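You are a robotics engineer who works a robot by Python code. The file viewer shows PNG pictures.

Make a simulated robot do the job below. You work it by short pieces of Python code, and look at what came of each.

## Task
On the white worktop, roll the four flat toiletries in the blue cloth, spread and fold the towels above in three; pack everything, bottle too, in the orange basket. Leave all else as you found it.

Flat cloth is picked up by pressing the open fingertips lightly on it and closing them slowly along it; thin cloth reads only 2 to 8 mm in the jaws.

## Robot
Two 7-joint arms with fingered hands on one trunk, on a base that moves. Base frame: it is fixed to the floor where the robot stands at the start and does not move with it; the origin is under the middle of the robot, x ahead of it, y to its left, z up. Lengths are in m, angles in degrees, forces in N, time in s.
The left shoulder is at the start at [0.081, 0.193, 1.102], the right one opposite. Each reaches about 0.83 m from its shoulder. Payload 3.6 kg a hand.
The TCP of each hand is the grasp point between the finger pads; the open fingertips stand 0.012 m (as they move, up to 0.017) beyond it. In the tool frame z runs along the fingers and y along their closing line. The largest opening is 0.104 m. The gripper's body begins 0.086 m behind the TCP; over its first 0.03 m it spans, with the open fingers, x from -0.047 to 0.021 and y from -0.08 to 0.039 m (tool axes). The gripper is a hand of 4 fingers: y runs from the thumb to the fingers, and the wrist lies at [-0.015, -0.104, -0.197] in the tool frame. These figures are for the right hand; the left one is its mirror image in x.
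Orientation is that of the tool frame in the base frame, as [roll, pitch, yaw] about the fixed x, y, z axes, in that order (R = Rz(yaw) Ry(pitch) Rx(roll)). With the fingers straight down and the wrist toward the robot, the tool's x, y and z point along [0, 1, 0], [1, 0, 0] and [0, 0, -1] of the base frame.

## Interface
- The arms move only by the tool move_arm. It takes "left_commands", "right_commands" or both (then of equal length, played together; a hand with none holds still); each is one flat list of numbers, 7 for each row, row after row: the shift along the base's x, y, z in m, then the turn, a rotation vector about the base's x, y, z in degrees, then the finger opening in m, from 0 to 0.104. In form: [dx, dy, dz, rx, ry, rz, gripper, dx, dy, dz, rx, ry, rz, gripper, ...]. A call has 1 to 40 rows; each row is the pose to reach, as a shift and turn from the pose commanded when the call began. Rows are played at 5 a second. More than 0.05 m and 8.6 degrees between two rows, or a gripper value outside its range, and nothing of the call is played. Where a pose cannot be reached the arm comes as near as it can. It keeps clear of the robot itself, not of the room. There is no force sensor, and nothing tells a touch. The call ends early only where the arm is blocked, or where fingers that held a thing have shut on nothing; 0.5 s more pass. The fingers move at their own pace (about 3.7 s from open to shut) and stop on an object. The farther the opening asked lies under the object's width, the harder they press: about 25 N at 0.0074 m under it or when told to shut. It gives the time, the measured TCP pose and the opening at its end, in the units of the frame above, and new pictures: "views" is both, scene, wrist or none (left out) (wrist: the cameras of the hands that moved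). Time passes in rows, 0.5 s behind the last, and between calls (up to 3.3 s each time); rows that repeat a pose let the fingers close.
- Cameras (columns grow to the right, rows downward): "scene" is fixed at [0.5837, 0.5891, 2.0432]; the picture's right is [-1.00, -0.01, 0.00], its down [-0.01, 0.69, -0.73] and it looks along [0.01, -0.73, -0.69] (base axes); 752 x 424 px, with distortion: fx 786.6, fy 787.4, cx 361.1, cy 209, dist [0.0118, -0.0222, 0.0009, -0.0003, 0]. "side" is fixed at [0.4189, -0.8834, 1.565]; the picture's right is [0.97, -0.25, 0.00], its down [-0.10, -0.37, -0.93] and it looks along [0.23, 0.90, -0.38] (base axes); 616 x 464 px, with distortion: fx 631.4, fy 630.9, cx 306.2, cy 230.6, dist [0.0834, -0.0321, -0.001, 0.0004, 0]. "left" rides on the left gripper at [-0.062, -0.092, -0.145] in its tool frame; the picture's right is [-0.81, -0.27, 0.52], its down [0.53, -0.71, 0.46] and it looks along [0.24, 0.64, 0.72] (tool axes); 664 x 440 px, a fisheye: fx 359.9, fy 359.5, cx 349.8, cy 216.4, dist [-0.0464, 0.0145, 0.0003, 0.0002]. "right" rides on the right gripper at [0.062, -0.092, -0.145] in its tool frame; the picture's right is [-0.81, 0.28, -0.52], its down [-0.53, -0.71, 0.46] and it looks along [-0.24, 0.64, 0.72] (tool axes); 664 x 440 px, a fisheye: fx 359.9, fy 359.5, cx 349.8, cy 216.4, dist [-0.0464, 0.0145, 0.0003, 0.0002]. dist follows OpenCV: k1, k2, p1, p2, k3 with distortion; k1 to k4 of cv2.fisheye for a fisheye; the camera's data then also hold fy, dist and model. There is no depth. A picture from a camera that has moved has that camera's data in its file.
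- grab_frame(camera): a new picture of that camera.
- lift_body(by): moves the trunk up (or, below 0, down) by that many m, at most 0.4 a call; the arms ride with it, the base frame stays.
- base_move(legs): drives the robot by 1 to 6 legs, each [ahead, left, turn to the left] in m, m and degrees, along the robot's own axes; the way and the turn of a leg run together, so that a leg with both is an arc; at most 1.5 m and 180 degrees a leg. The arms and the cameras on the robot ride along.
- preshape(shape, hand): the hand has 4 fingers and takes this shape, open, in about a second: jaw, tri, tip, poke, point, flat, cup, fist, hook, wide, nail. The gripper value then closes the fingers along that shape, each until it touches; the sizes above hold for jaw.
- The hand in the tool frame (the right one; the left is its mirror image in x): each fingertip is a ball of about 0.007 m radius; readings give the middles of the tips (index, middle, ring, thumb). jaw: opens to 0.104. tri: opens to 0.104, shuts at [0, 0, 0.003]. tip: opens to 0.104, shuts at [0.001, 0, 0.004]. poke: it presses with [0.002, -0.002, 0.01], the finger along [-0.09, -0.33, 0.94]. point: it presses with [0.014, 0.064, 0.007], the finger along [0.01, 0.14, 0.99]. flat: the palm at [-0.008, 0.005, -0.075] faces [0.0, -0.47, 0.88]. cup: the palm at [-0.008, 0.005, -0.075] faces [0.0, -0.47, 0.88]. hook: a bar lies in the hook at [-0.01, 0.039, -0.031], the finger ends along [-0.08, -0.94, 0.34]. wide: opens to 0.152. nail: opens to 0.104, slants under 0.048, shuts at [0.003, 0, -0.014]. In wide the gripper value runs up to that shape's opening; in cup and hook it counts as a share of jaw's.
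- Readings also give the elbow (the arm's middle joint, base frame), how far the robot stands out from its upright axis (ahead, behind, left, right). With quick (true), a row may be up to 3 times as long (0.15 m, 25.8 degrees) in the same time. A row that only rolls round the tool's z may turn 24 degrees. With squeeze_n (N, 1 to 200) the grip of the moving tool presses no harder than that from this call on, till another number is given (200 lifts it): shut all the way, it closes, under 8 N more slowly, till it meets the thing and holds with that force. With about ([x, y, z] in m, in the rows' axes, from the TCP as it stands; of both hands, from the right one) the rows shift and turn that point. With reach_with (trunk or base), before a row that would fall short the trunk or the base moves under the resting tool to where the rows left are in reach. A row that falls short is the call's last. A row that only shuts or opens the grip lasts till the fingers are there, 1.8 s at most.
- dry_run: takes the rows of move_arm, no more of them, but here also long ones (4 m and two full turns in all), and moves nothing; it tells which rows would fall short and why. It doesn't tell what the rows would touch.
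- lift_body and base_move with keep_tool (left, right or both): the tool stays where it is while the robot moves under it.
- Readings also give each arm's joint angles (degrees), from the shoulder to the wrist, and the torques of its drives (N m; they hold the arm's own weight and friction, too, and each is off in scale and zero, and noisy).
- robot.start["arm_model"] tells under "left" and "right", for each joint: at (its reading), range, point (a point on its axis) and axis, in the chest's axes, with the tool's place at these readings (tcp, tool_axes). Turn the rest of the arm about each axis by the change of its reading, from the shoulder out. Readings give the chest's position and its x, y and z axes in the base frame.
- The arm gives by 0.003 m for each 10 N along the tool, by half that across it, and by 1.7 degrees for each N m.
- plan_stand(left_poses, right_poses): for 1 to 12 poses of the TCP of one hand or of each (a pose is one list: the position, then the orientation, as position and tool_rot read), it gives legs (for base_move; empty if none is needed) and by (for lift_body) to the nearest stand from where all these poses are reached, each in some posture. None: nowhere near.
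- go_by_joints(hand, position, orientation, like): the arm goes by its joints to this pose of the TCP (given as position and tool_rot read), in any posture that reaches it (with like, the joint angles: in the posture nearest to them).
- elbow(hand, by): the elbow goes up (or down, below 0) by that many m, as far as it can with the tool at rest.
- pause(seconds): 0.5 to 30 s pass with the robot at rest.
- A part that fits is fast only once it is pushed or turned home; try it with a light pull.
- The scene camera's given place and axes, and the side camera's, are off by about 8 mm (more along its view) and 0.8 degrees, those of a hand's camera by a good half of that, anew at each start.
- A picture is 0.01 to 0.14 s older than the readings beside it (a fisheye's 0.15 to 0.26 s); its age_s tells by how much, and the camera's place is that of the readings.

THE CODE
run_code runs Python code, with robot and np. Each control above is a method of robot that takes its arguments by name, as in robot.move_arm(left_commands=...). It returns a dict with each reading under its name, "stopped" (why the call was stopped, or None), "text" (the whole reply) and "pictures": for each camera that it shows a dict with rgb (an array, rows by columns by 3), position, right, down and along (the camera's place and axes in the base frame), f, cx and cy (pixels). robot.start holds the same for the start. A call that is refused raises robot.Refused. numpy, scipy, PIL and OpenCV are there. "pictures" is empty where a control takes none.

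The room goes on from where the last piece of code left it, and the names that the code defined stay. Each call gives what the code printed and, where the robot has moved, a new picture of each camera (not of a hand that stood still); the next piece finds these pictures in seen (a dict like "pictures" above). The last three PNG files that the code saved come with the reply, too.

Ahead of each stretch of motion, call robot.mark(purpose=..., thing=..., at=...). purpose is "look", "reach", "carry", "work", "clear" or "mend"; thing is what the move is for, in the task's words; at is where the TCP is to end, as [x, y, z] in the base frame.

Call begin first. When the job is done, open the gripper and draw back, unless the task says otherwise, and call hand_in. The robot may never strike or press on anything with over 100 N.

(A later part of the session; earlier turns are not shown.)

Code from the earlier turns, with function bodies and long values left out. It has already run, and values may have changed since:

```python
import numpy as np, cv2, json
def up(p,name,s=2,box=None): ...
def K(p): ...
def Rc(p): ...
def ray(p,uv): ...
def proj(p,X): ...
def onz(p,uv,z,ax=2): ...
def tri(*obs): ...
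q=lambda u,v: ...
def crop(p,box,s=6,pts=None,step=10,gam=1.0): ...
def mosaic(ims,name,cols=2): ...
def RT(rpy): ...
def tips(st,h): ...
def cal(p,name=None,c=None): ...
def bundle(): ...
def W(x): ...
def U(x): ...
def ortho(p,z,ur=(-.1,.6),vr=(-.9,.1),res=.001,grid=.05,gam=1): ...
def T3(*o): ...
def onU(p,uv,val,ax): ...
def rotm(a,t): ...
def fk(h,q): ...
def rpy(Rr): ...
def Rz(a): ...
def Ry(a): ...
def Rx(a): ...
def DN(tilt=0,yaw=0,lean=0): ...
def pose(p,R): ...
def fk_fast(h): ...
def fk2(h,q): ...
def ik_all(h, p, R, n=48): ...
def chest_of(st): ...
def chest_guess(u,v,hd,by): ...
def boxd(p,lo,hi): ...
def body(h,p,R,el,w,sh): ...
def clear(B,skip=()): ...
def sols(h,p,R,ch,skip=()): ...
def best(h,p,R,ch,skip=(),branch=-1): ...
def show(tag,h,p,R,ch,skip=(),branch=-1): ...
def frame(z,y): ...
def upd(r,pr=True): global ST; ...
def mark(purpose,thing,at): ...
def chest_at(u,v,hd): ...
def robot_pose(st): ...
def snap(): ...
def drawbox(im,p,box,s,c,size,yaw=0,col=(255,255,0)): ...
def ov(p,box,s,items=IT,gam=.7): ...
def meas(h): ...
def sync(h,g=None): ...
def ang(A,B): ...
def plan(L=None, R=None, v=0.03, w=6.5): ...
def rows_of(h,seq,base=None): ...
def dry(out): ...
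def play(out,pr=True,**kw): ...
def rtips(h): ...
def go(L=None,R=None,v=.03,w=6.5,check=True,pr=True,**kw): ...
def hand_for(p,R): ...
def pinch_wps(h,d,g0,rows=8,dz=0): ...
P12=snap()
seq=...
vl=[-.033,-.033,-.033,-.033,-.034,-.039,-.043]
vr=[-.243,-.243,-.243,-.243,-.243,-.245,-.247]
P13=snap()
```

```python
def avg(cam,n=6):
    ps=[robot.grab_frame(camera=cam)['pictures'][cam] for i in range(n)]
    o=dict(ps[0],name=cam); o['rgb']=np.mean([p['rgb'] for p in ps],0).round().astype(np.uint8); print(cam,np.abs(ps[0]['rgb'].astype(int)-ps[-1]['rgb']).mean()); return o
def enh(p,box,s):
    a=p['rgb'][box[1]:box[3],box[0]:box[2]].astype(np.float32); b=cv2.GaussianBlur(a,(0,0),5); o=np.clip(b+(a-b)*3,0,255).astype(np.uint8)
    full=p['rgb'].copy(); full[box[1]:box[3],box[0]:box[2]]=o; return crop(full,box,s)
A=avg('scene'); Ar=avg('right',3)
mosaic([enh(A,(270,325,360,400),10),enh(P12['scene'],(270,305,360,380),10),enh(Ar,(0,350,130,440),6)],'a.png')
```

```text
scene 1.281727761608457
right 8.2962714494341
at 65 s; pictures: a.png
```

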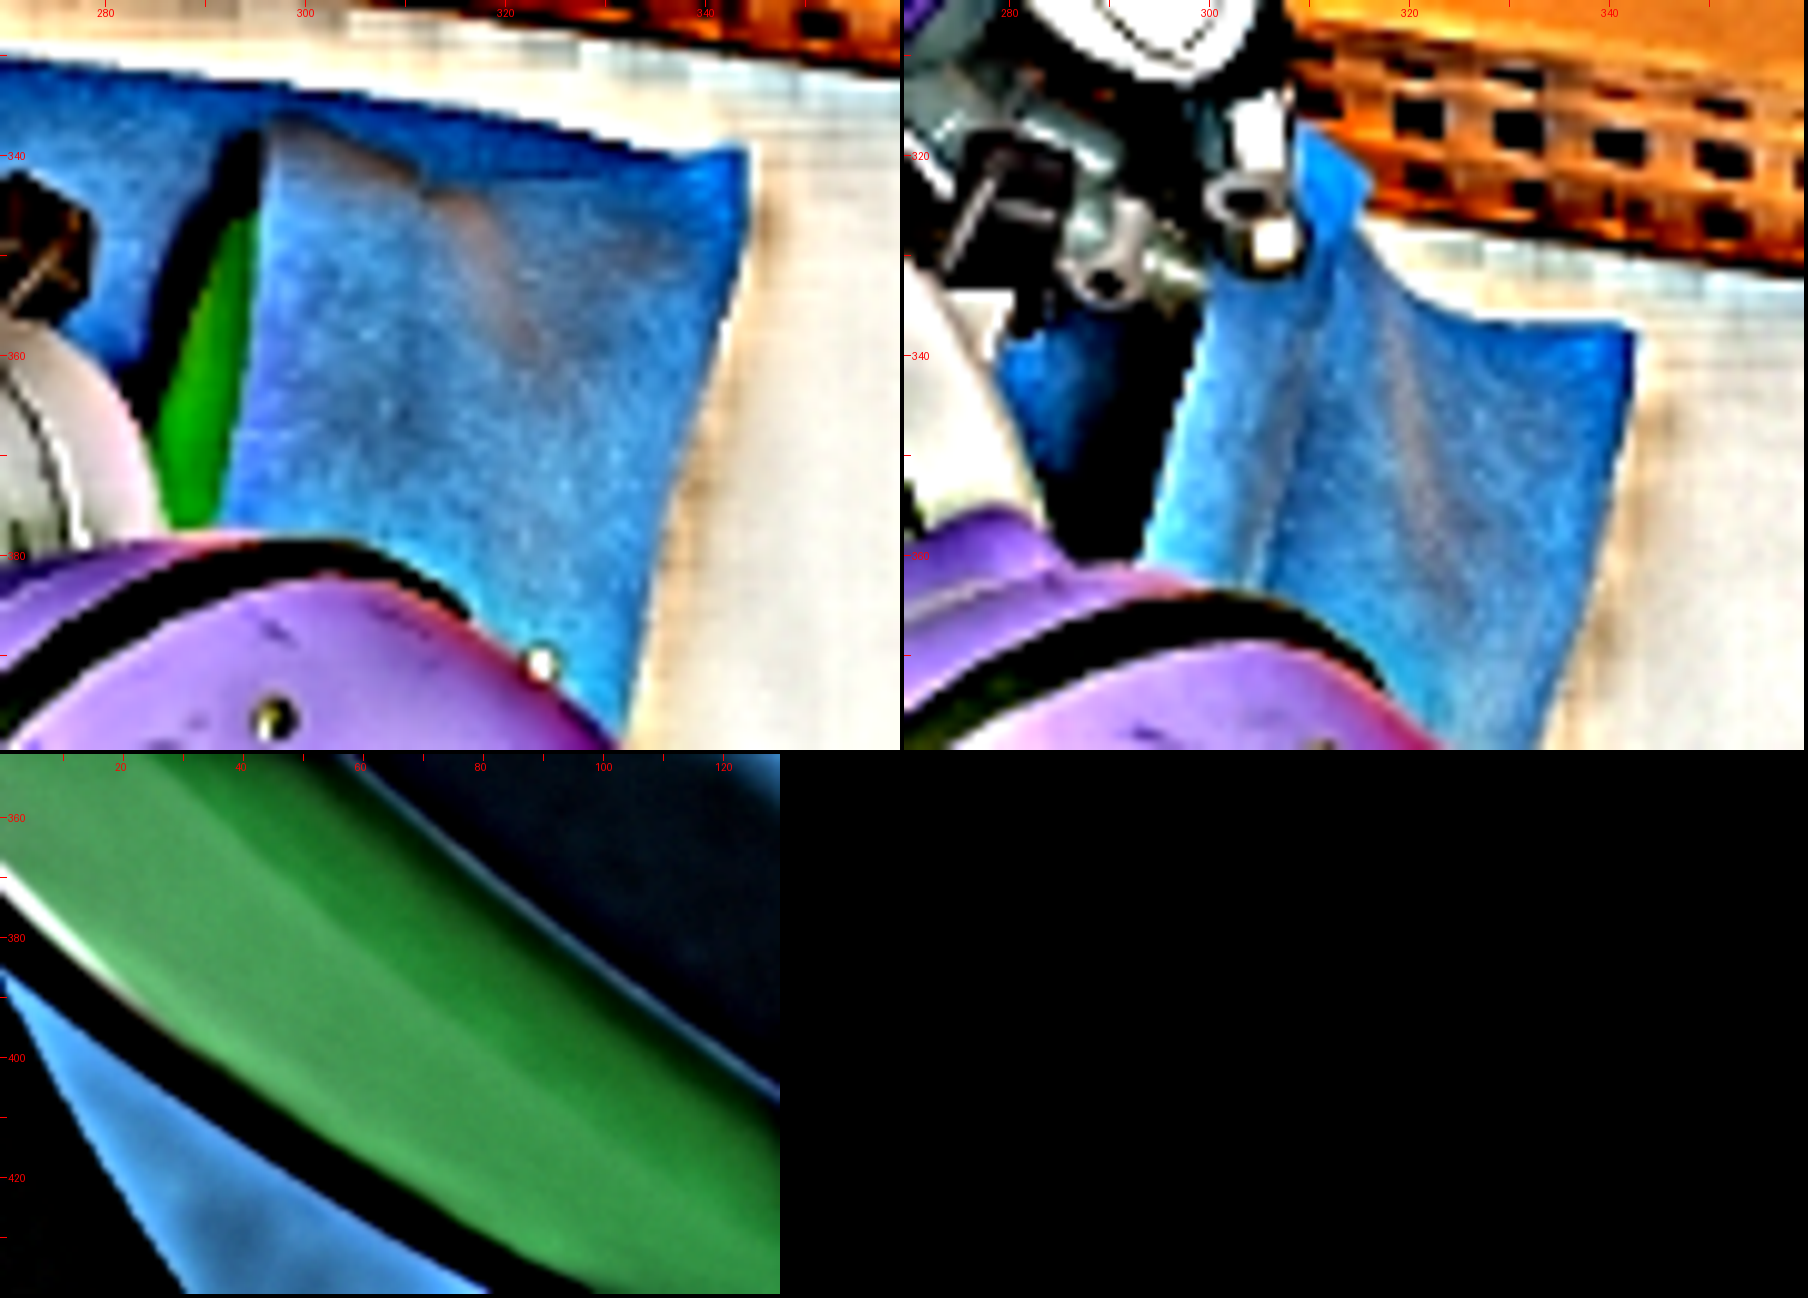

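```python
mark('mend','blue cloth: near end with its doubled hem',[.235,-.028,.93])
go([([.31,-.035,.915],DN(-5),.05),([.24,-.028,.932],DN(-15),.05)],[([.31,-.247,.915],DN(-5),.05),([.24,-.247,.932],DN(-15),.05)],v=.025)
```

```text
left joints allow a turn about the tool's z of : [100.0, -110.0]
right joints allow a turn about the tool's z of : [100.0, -100.0]
left [ 0.2403 -0.0283  0.9322] z [-0.26 -0.   -0.97] y [ 0.97  0.   -0.26] open 0.0493 q [81, 39, -71, 95, 51, -79, 54] el [-0.01  0.2   1.15]
right [ 0.2404 -0.2468  0.9316] z [-0.26 -0.   -0.97] y [ 0.97 -0.   -0.26] open 0.0496 q [74, 26, -62, 91, 42, -88, 52] el [ 0.   -0.48  1.11]
at 67 s; pictures: scene, right, left, side
```

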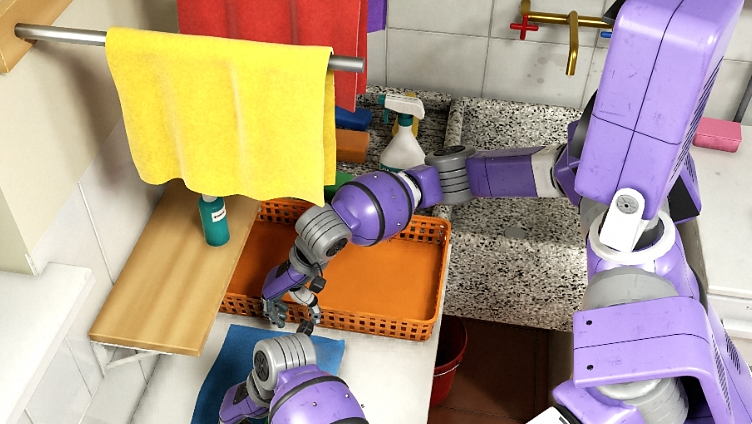

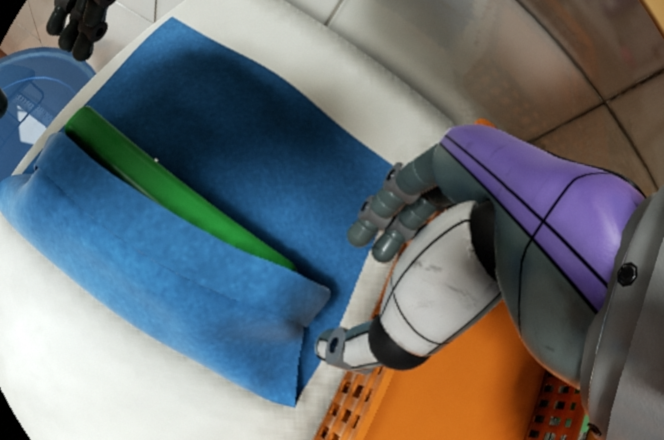

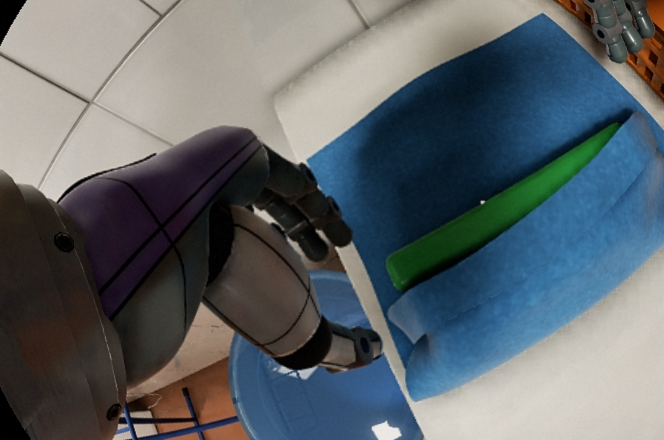

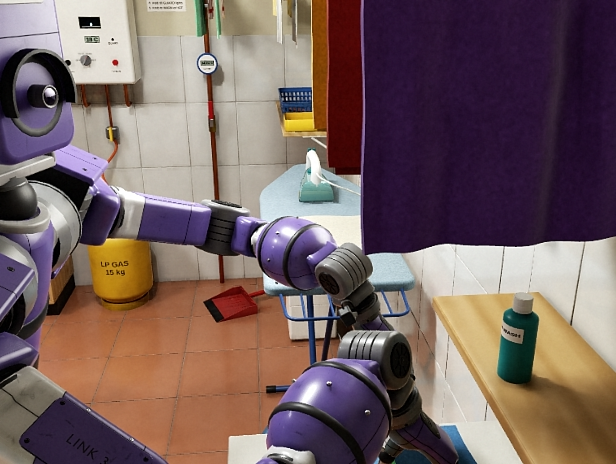

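```python
P14=snap(); l,r=cal(P14['left']),cal(P14['right'])
mosaic([crop(P14['left'],(360,90,664,420),3,gam=.7),crop(P14['right'],(0,90,350,420),2.7,gam=.7)],'a.png')
print('mark',T3((l,(482,202)),(r,(157,160))))
mosaic([ortho(c,z,ur=(.14,.28),vr=(-.3,.02),res=.0004,grid=.02,gam=.7) for z in (.895,.88,.865) for c in (l,r)],'b.png',2)
```

```text
mark (array([ 0.2571, -0.1128,  0.8744]), array([0.0004, 0.0004]))
at 67 s; pictures: a.png, b.png
```

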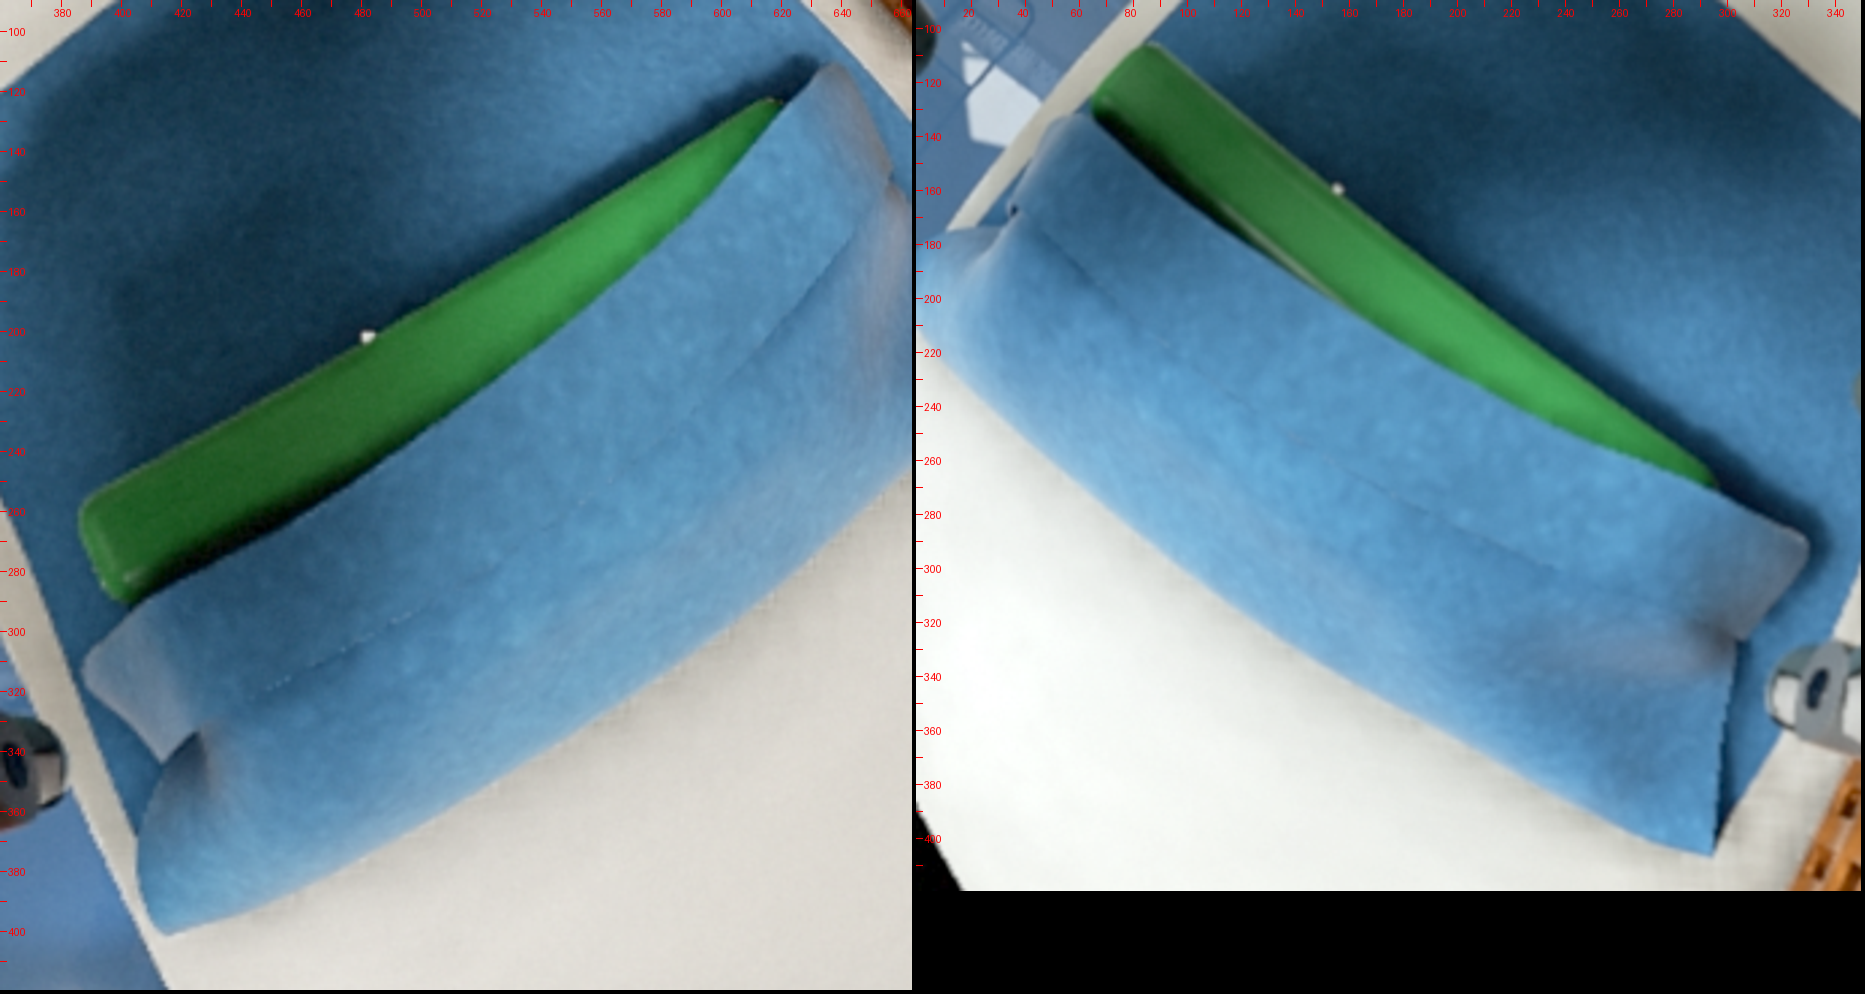

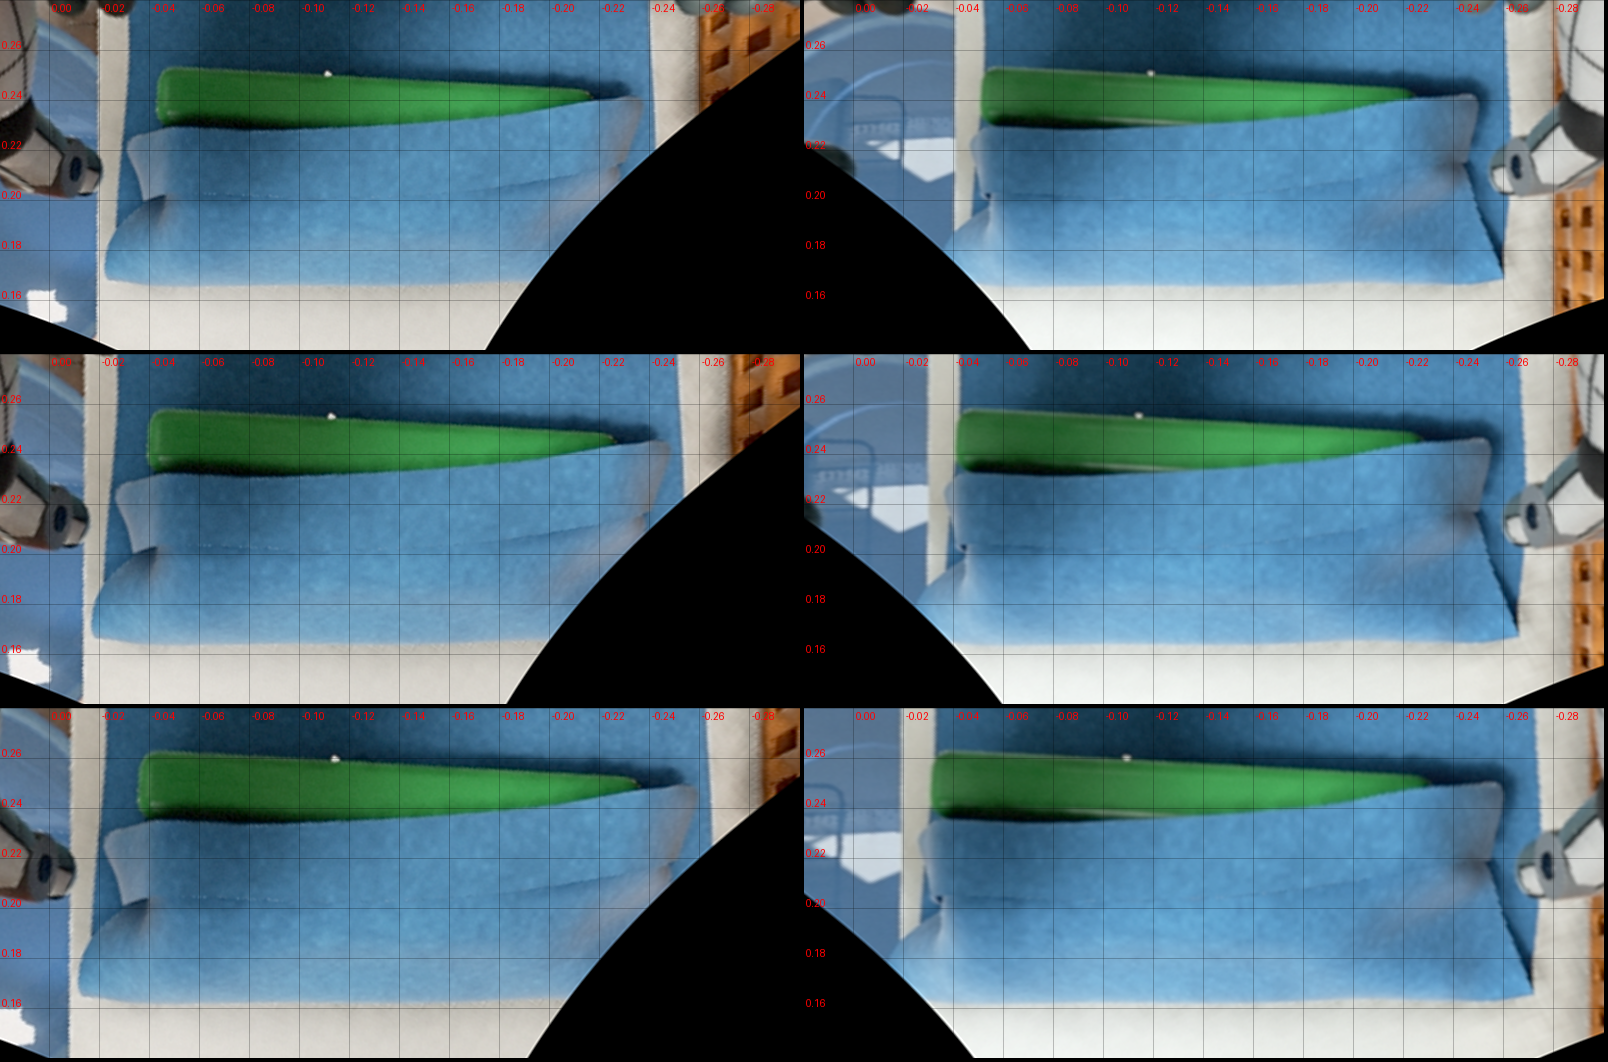

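```python
mark('mend','blue cloth: take the doubled near end again',[.2175,-.07,.901])
go([([.219,-.06,.922],DN(-9),.045,2),([.2175,-.07,.901],DN(-6),.045,3)],[([.24,-.246,.895],DN(-6),.053),([.2385,-.246,.858],DN(-2),.053)],v=.02)
for h in ('left','right'): print(rtips(h))
```

```text
left joints allow a turn about the tool's z of : [140.0, -130.0]
right joints allow a turn about the tool's z of : [110.0, -120.0]
left [ 0.218  -0.0703  0.9005] z [-0.11 -0.01 -0.99] y [ 0.99  0.   -0.11] open 0.0452 q [75, 37, -75, 104, 35, -77, 67] el [-0.02  0.19  1.12]
right [ 0.2388 -0.2468  0.8582] z [-0.03 -0.   -1.  ] y [ 1.   -0.   -0.03] open 0.0522 q [64, 29, -66, 95, 22, -73, 60] el [-0.04 -0.49  1.07]
[[ 0.2467 -0.0763  0.8929]
 [ 0.2471 -0.0595  0.8934]
 [ 0.2475 -0.0423  0.8974]
 [ 0.186  -0.07    0.901 ]]
[[ 0.2711 -0.2407  0.8531]
 [ 0.2727 -0.2579  0.8529]
 [ 0.2733 -0.2743  0.8571]
 [ 0.2048 -0.2473  0.8565]]
at 68 s; pictures: scene, right, left, side
```

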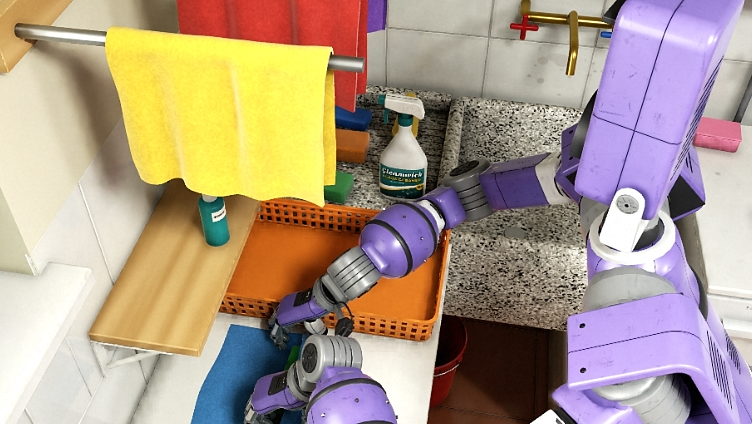

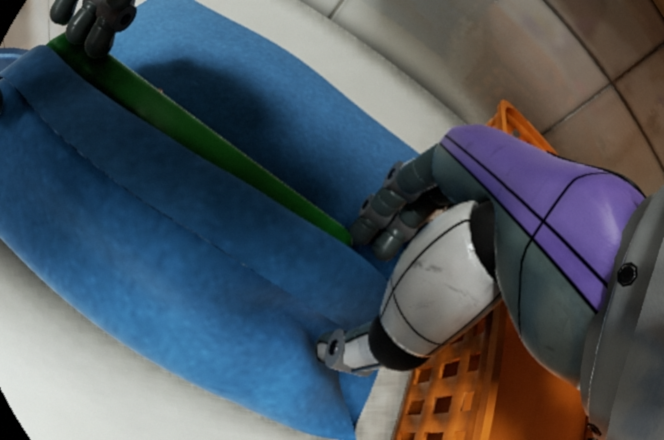

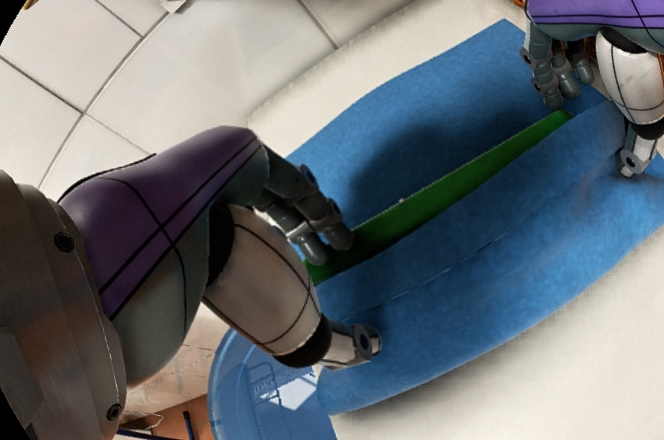

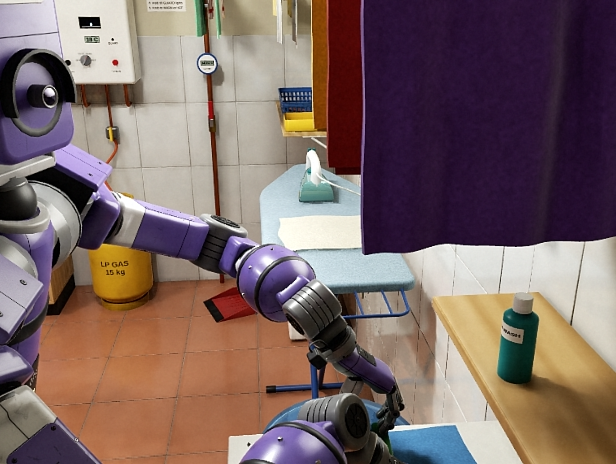

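```python
P15=snap(); l2_,r2_=cal(P15['left']),cal(P15['right'])
print('mark',T3((l2_,(402,201)),(l,(482,202)),(r,(157,160))))
mosaic([ortho(c,z,ur=(.16,.28),vr=(-.3,.02),res=.0005,grid=.02,gam=.6) for z in (.895,.885) for c in (l2_,r2_,l)],'b.png',3)
mosaic([crop(P15['right'],(0,0,160,140),5,gam=.55),crop(P15['left'],(520,50,664,220),5,gam=.55)],'a.png')
```

```text
mark (array([ 0.2569, -0.1131,  0.8756]), array([0.0004, 0.0006, 0.0002]))
at 68 s; pictures: b.png, a.png
```

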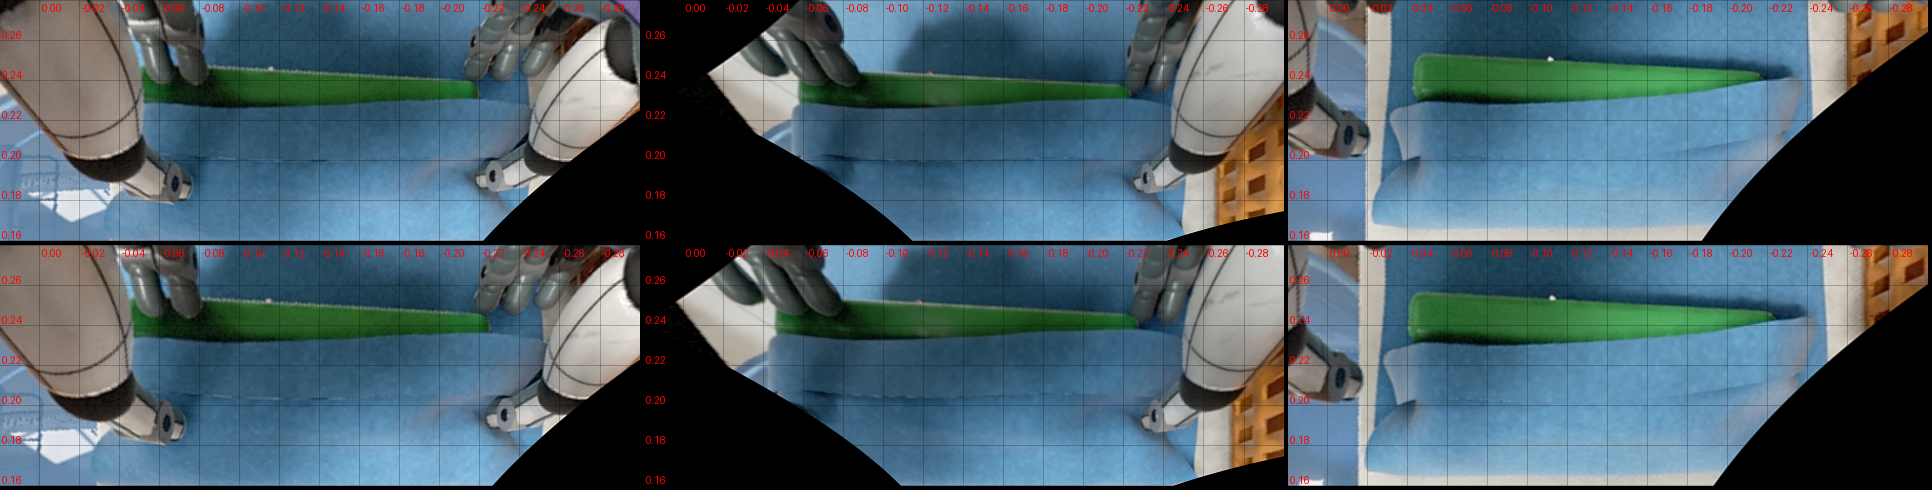

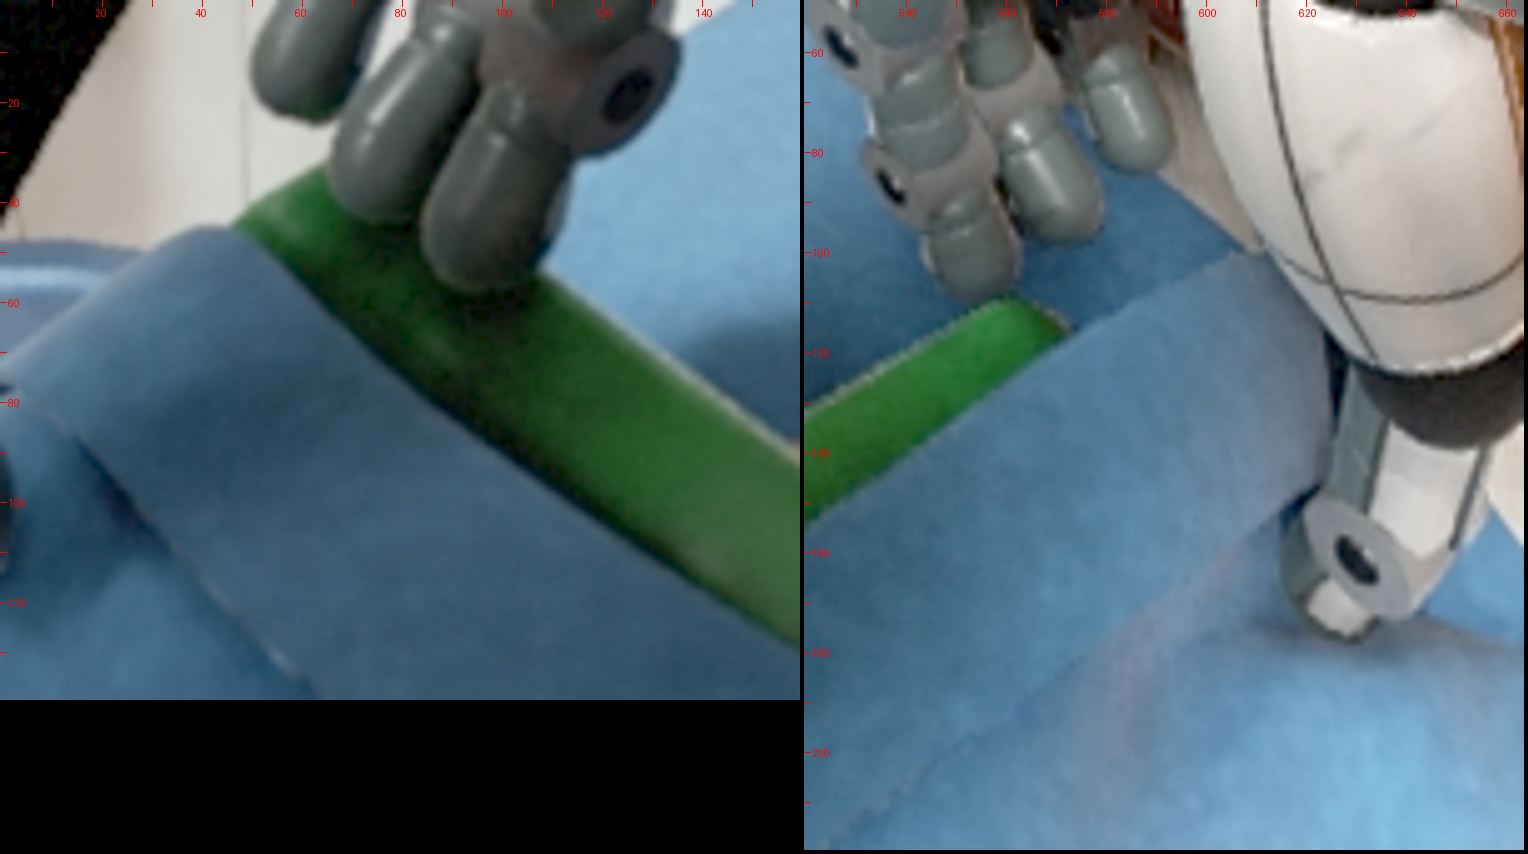

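```python
mark('mend','toothbrush case: push it back against the toothpaste',[.207,-.075,.884])
go([([.215,-.073,.909],DN(-3),.07,4),([.214,-.075,.903],DN(-1),.096,5),([.214,-.075,.883],DN(-1),.096,3),([.207,-.075,.884],DN(-1),.05,9),(None,None,.05,2)],None,squeeze_n=4)
print(rtips('left'))
```

```text
left joints allow a turn about the tool's z of : [200.0, -120.0]
left [ 0.2077 -0.0751  0.8837] z [-0.02  0.   -1.  ] y [ 1.    0.   -0.02] open 0.0525 q [72, 38, -77, 107, 26, -75, 72] el [-0.03  0.19  1.11]
right [ 0.2389 -0.2467  0.8582] z [-0.03 -0.   -1.  ] y [ 1.   -0.   -0.03] open 0.0528 q [64, 29, -66, 95, 22, -73, 60] el [-0.04 -0.49  1.07]
[[ 0.2424 -0.0808  0.8785]
 [ 0.2407 -0.0634  0.8795]
 [ 0.2384 -0.0468  0.882 ]
 [ 0.173  -0.0768  0.8808]]
at 77 s; pictures: scene, left, side
```

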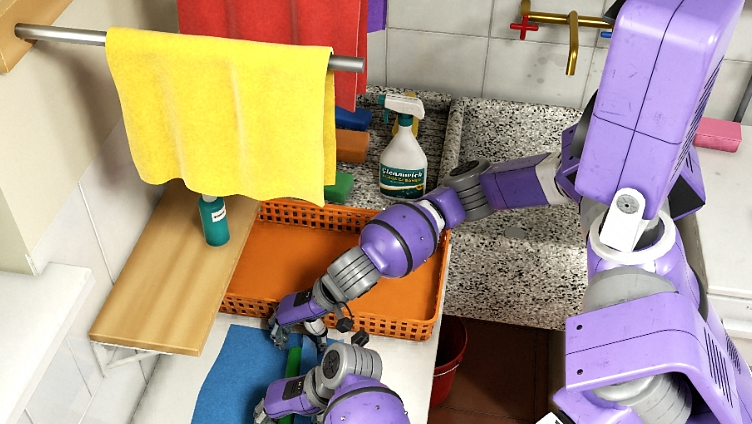

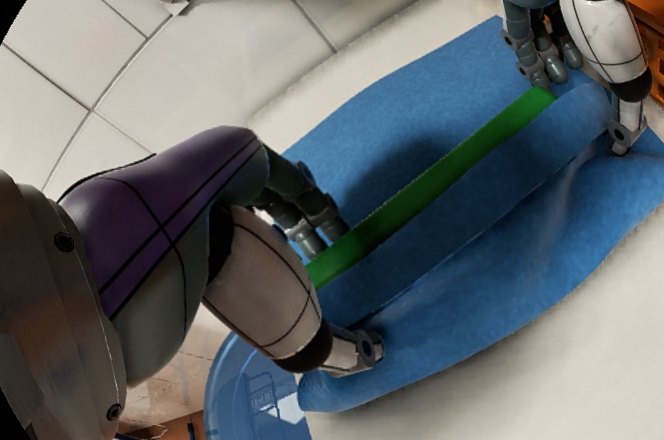

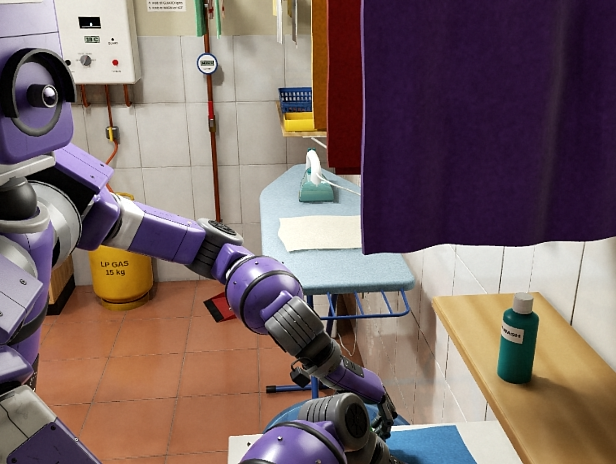

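```python
def snap_all():
    P=snap()
    for c in ('left','right','scene','side'):
        if c not in P or c in ('left','right'): P[c]=dict(robot.grab_frame(camera=c)['pictures'][c],name=c)
    return P
P16=snap_all(); l,r=cal(P16['left']),cal(P16['right'])
mosaic([ortho(c,z,ur=(.12,.28),vr=(-.3,.02),res=.0005,grid=.02,gam=.6) for z in (.895,.88) for c in (l,r)],'b.png',2)
mosaic([crop(P16['right'],(0,0,420,440),2,gam=.6),crop(P16['left'],(270,50,664,440),2.2,gam=.6)],'a.png')
```

```text
at 77 s; pictures: b.png, a.png
```

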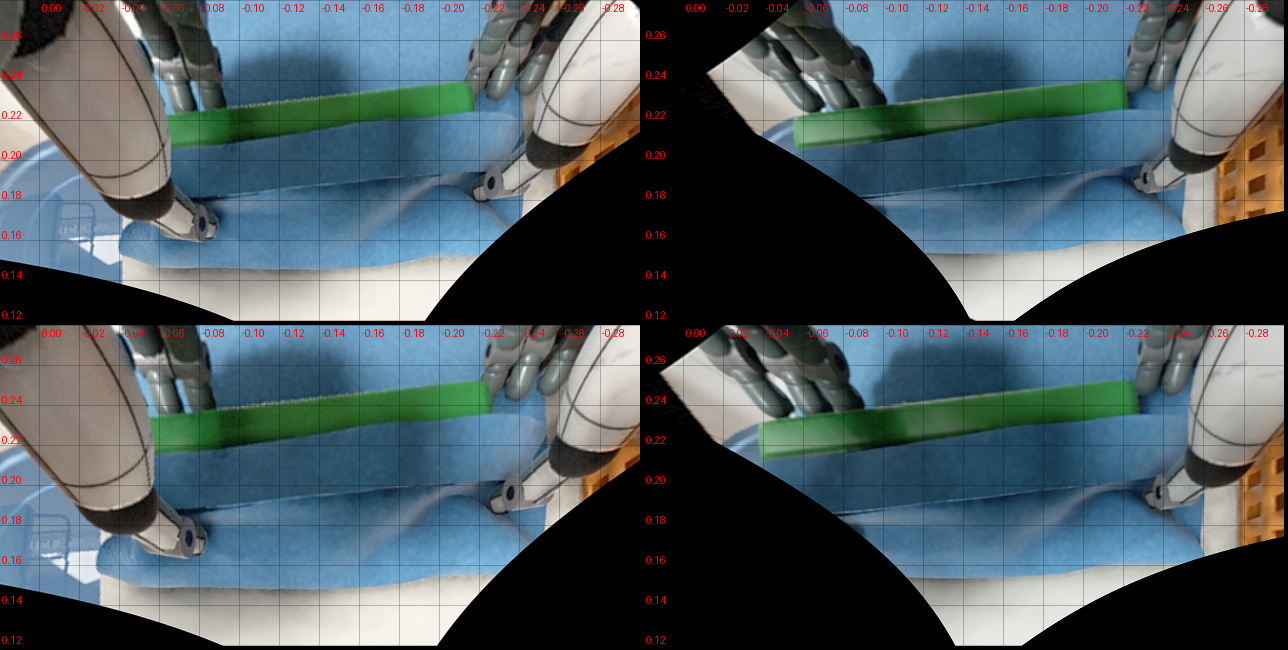

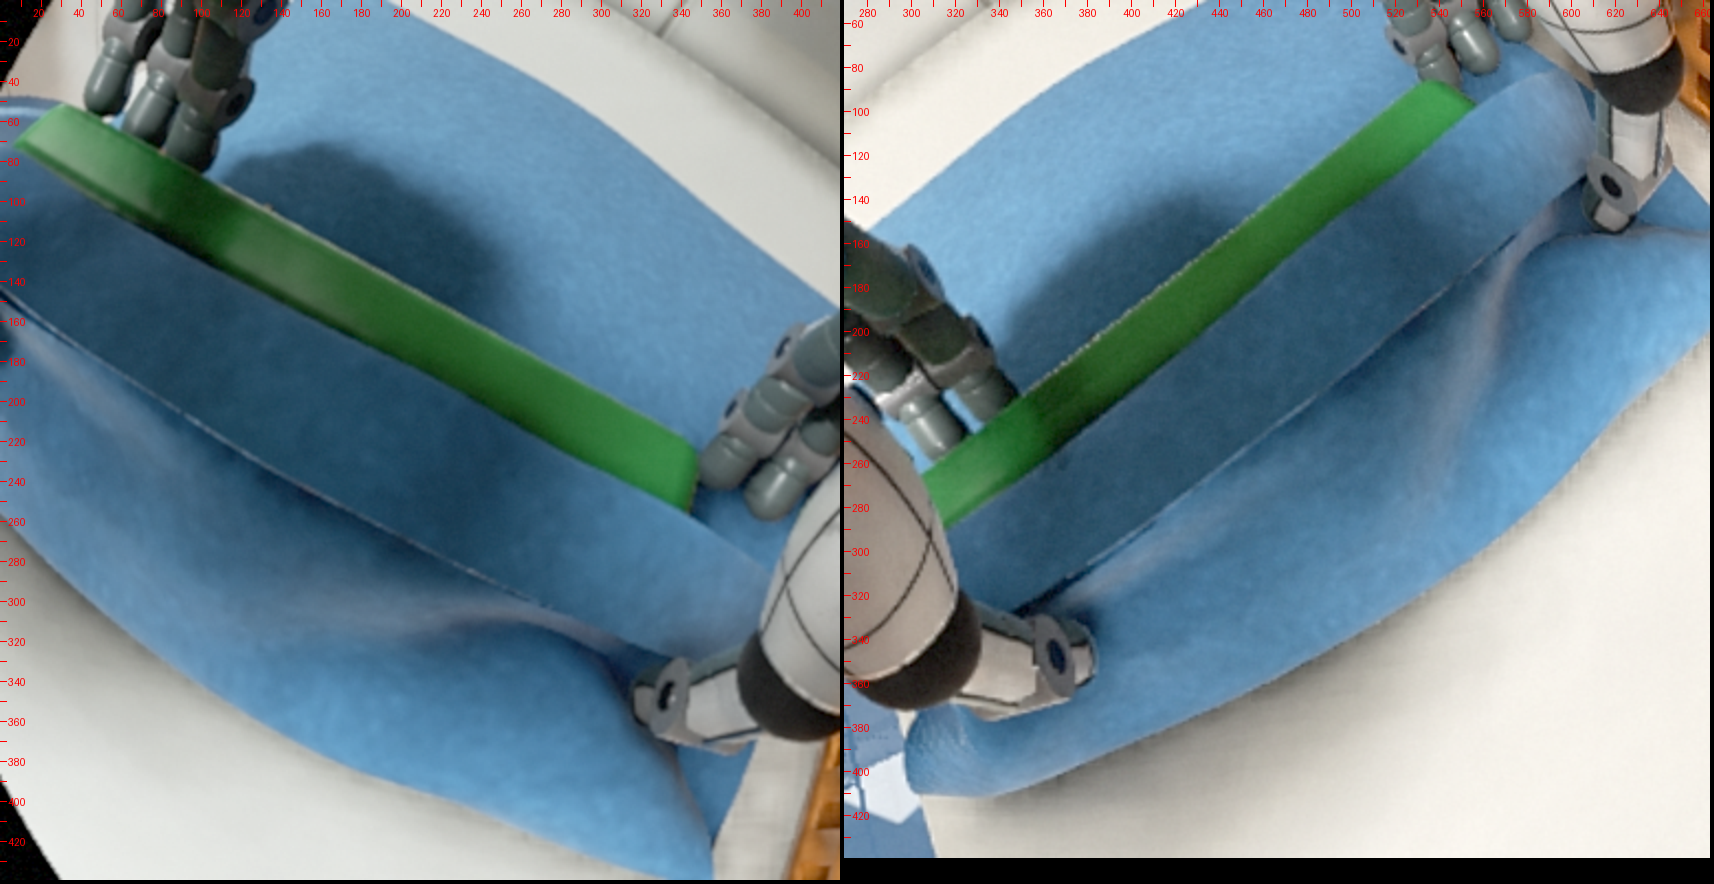

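```python
def TH(pt,R,g,*n): return (np.array(pt)+R[:,1]*(g/2+.008)-R[:,2]*.003,R,g)+n   # waypoint from the thumb's place
def FI(pt,R,g,*n): return (np.array(pt)-R[:,1]*(g/2+.0072)-R[:,2]*.0045,R,g)+n  # from the fingers' place (level with the thumb in x)
mark('mend','blue cloth: thumbs under the doubled hem',[.22,-.045,.89])
go([TH([.170,-.073,.879],DN(1),.062,2),TH([.171,-.05,.875],DN(8),.062,3),TH([.180,-.044,.874],DN(16),.058,2),TH([.190,-.044,.879],DN(25),.053,3)],
   [TH([.208,-.247,.8565],DN(0),.053),TH([.214,-.247,.858],DN(8),.053),TH([.216,-.247,.864],DN(16),.053),TH([.216,-.247,.872],DN(25),.053)],v=.015,w=4)
for h in ('left','right'): print(rtips(h))
```

```text
left joints allow a turn about the tool's z of : [90.0, -130.0]
right joints allow a turn about the tool's z of : [150.0, -90.0]
left [ 0.2209 -0.0443  0.8962] z [ 0.42 -0.   -0.91] y [0.91 0.   0.42] open 0.0531 q [61, 46, -80, 115, -12, -68, 88] el [-0.08  0.23  1.09]
right [ 0.2463 -0.2471  0.8891] z [ 0.42  0.   -0.91] y [0.91 0.   0.42] open 0.0531 q [54, 34, -68, 107, -13, -67, 77] el [-0.08 -0.51  1.04]
[[ 0.2538 -0.0506  0.907 ]
 [ 0.2532 -0.0333  0.9075]
 [ 0.2516 -0.0167  0.9094]
 [ 0.1898 -0.0449  0.8793]]
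[[ 0.2774 -0.241   0.8991]
 [ 0.279  -0.2582  0.8995]
 [ 0.2776 -0.2746  0.9034]
 [ 0.2151 -0.2471  0.8716]]
at 80 s; pictures: scene, right, left, side
```

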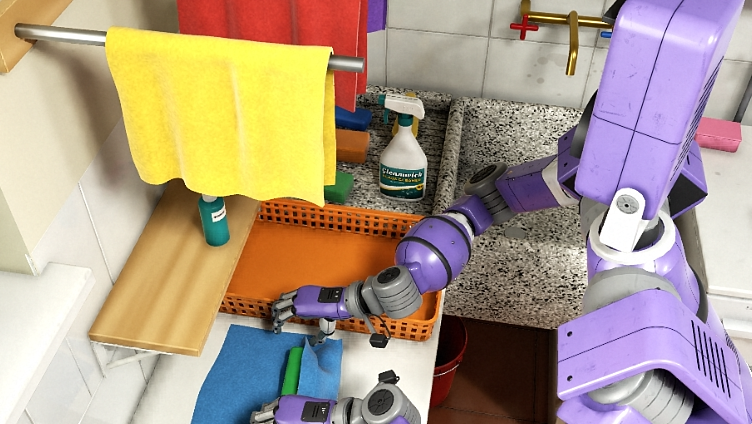

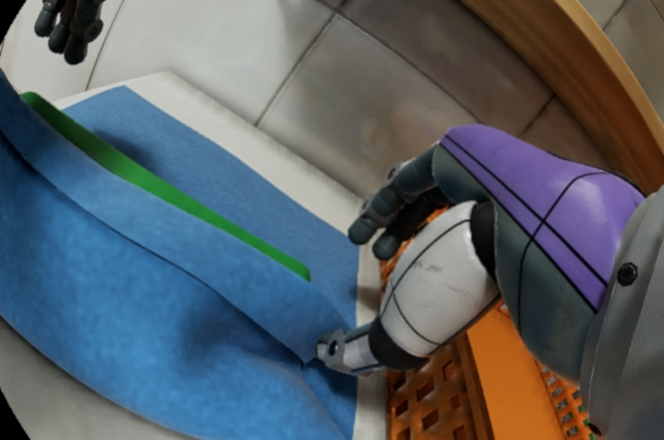

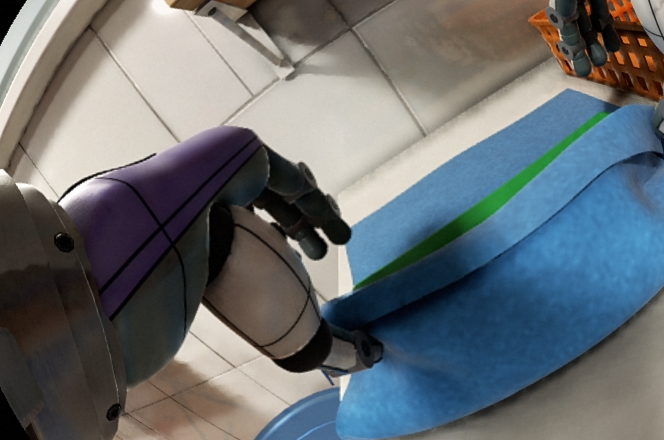

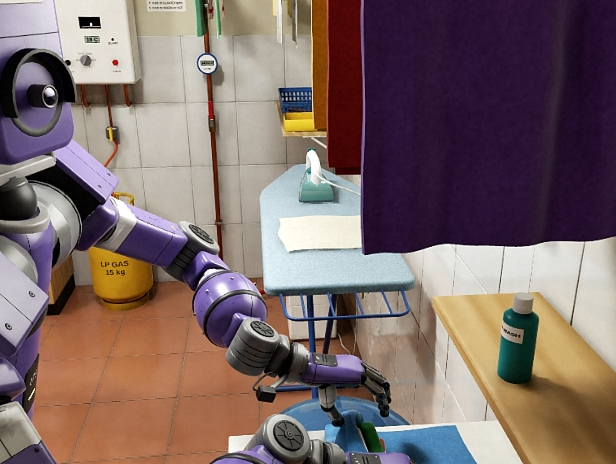

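```python
P17=snap(); l,r=cal(P17['left']),cal(P17['right'])
mosaic([crop(P17['right'],(170,240,390,440),3.5,gam=.6),crop(P17['left'],(300,260,460,420),4.4,gam=.55),crop(P17['left'],(540,80,664,220),5,gam=.7),crop(P17['side'],(300,395,400,464),8,gam=.7),crop(P17['scene'],(270,315,360,410),7,gam=.8)],'a.png',3)
mosaic([ortho(c,z,ur=(.12,.28),vr=(-.3,.02),res=.0005,grid=.02,gam=.6) for z in (.895,.88,.865) for c in (l,r,cal(P17['scene']))],'b.png',3)
```

```text
at 80 s; pictures: b.png
```

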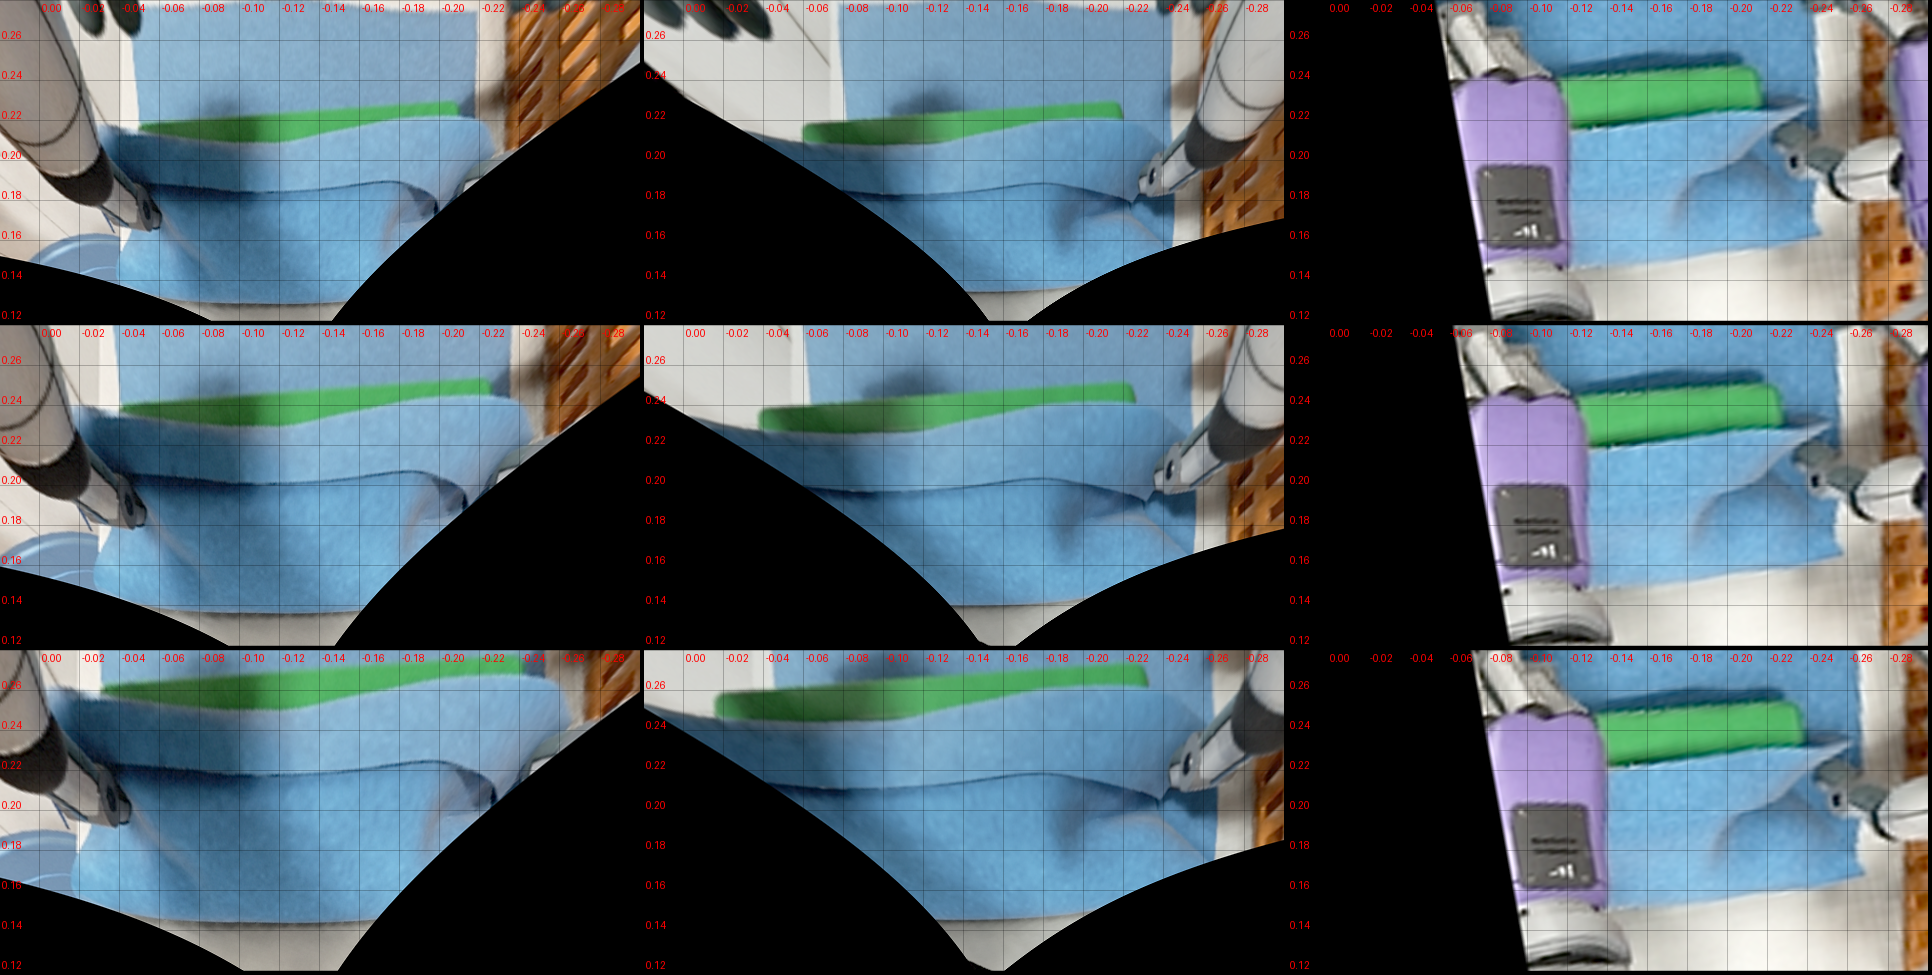

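```python
mosaic([crop(P17['right'],(170,240,390,440),3,gam=.6),crop(P17['left'],(300,260,460,420),3.8,gam=.55),crop(P17['left'],(540,80,664,220),4.3,gam=.7),crop(P17['side'],(300,395,400,464),8,gam=.7),crop(P17['scene'],(270,315,360,410),6,gam=.8)],'c.png',3)
```

```text
at 80 s; pictures: c.png
```

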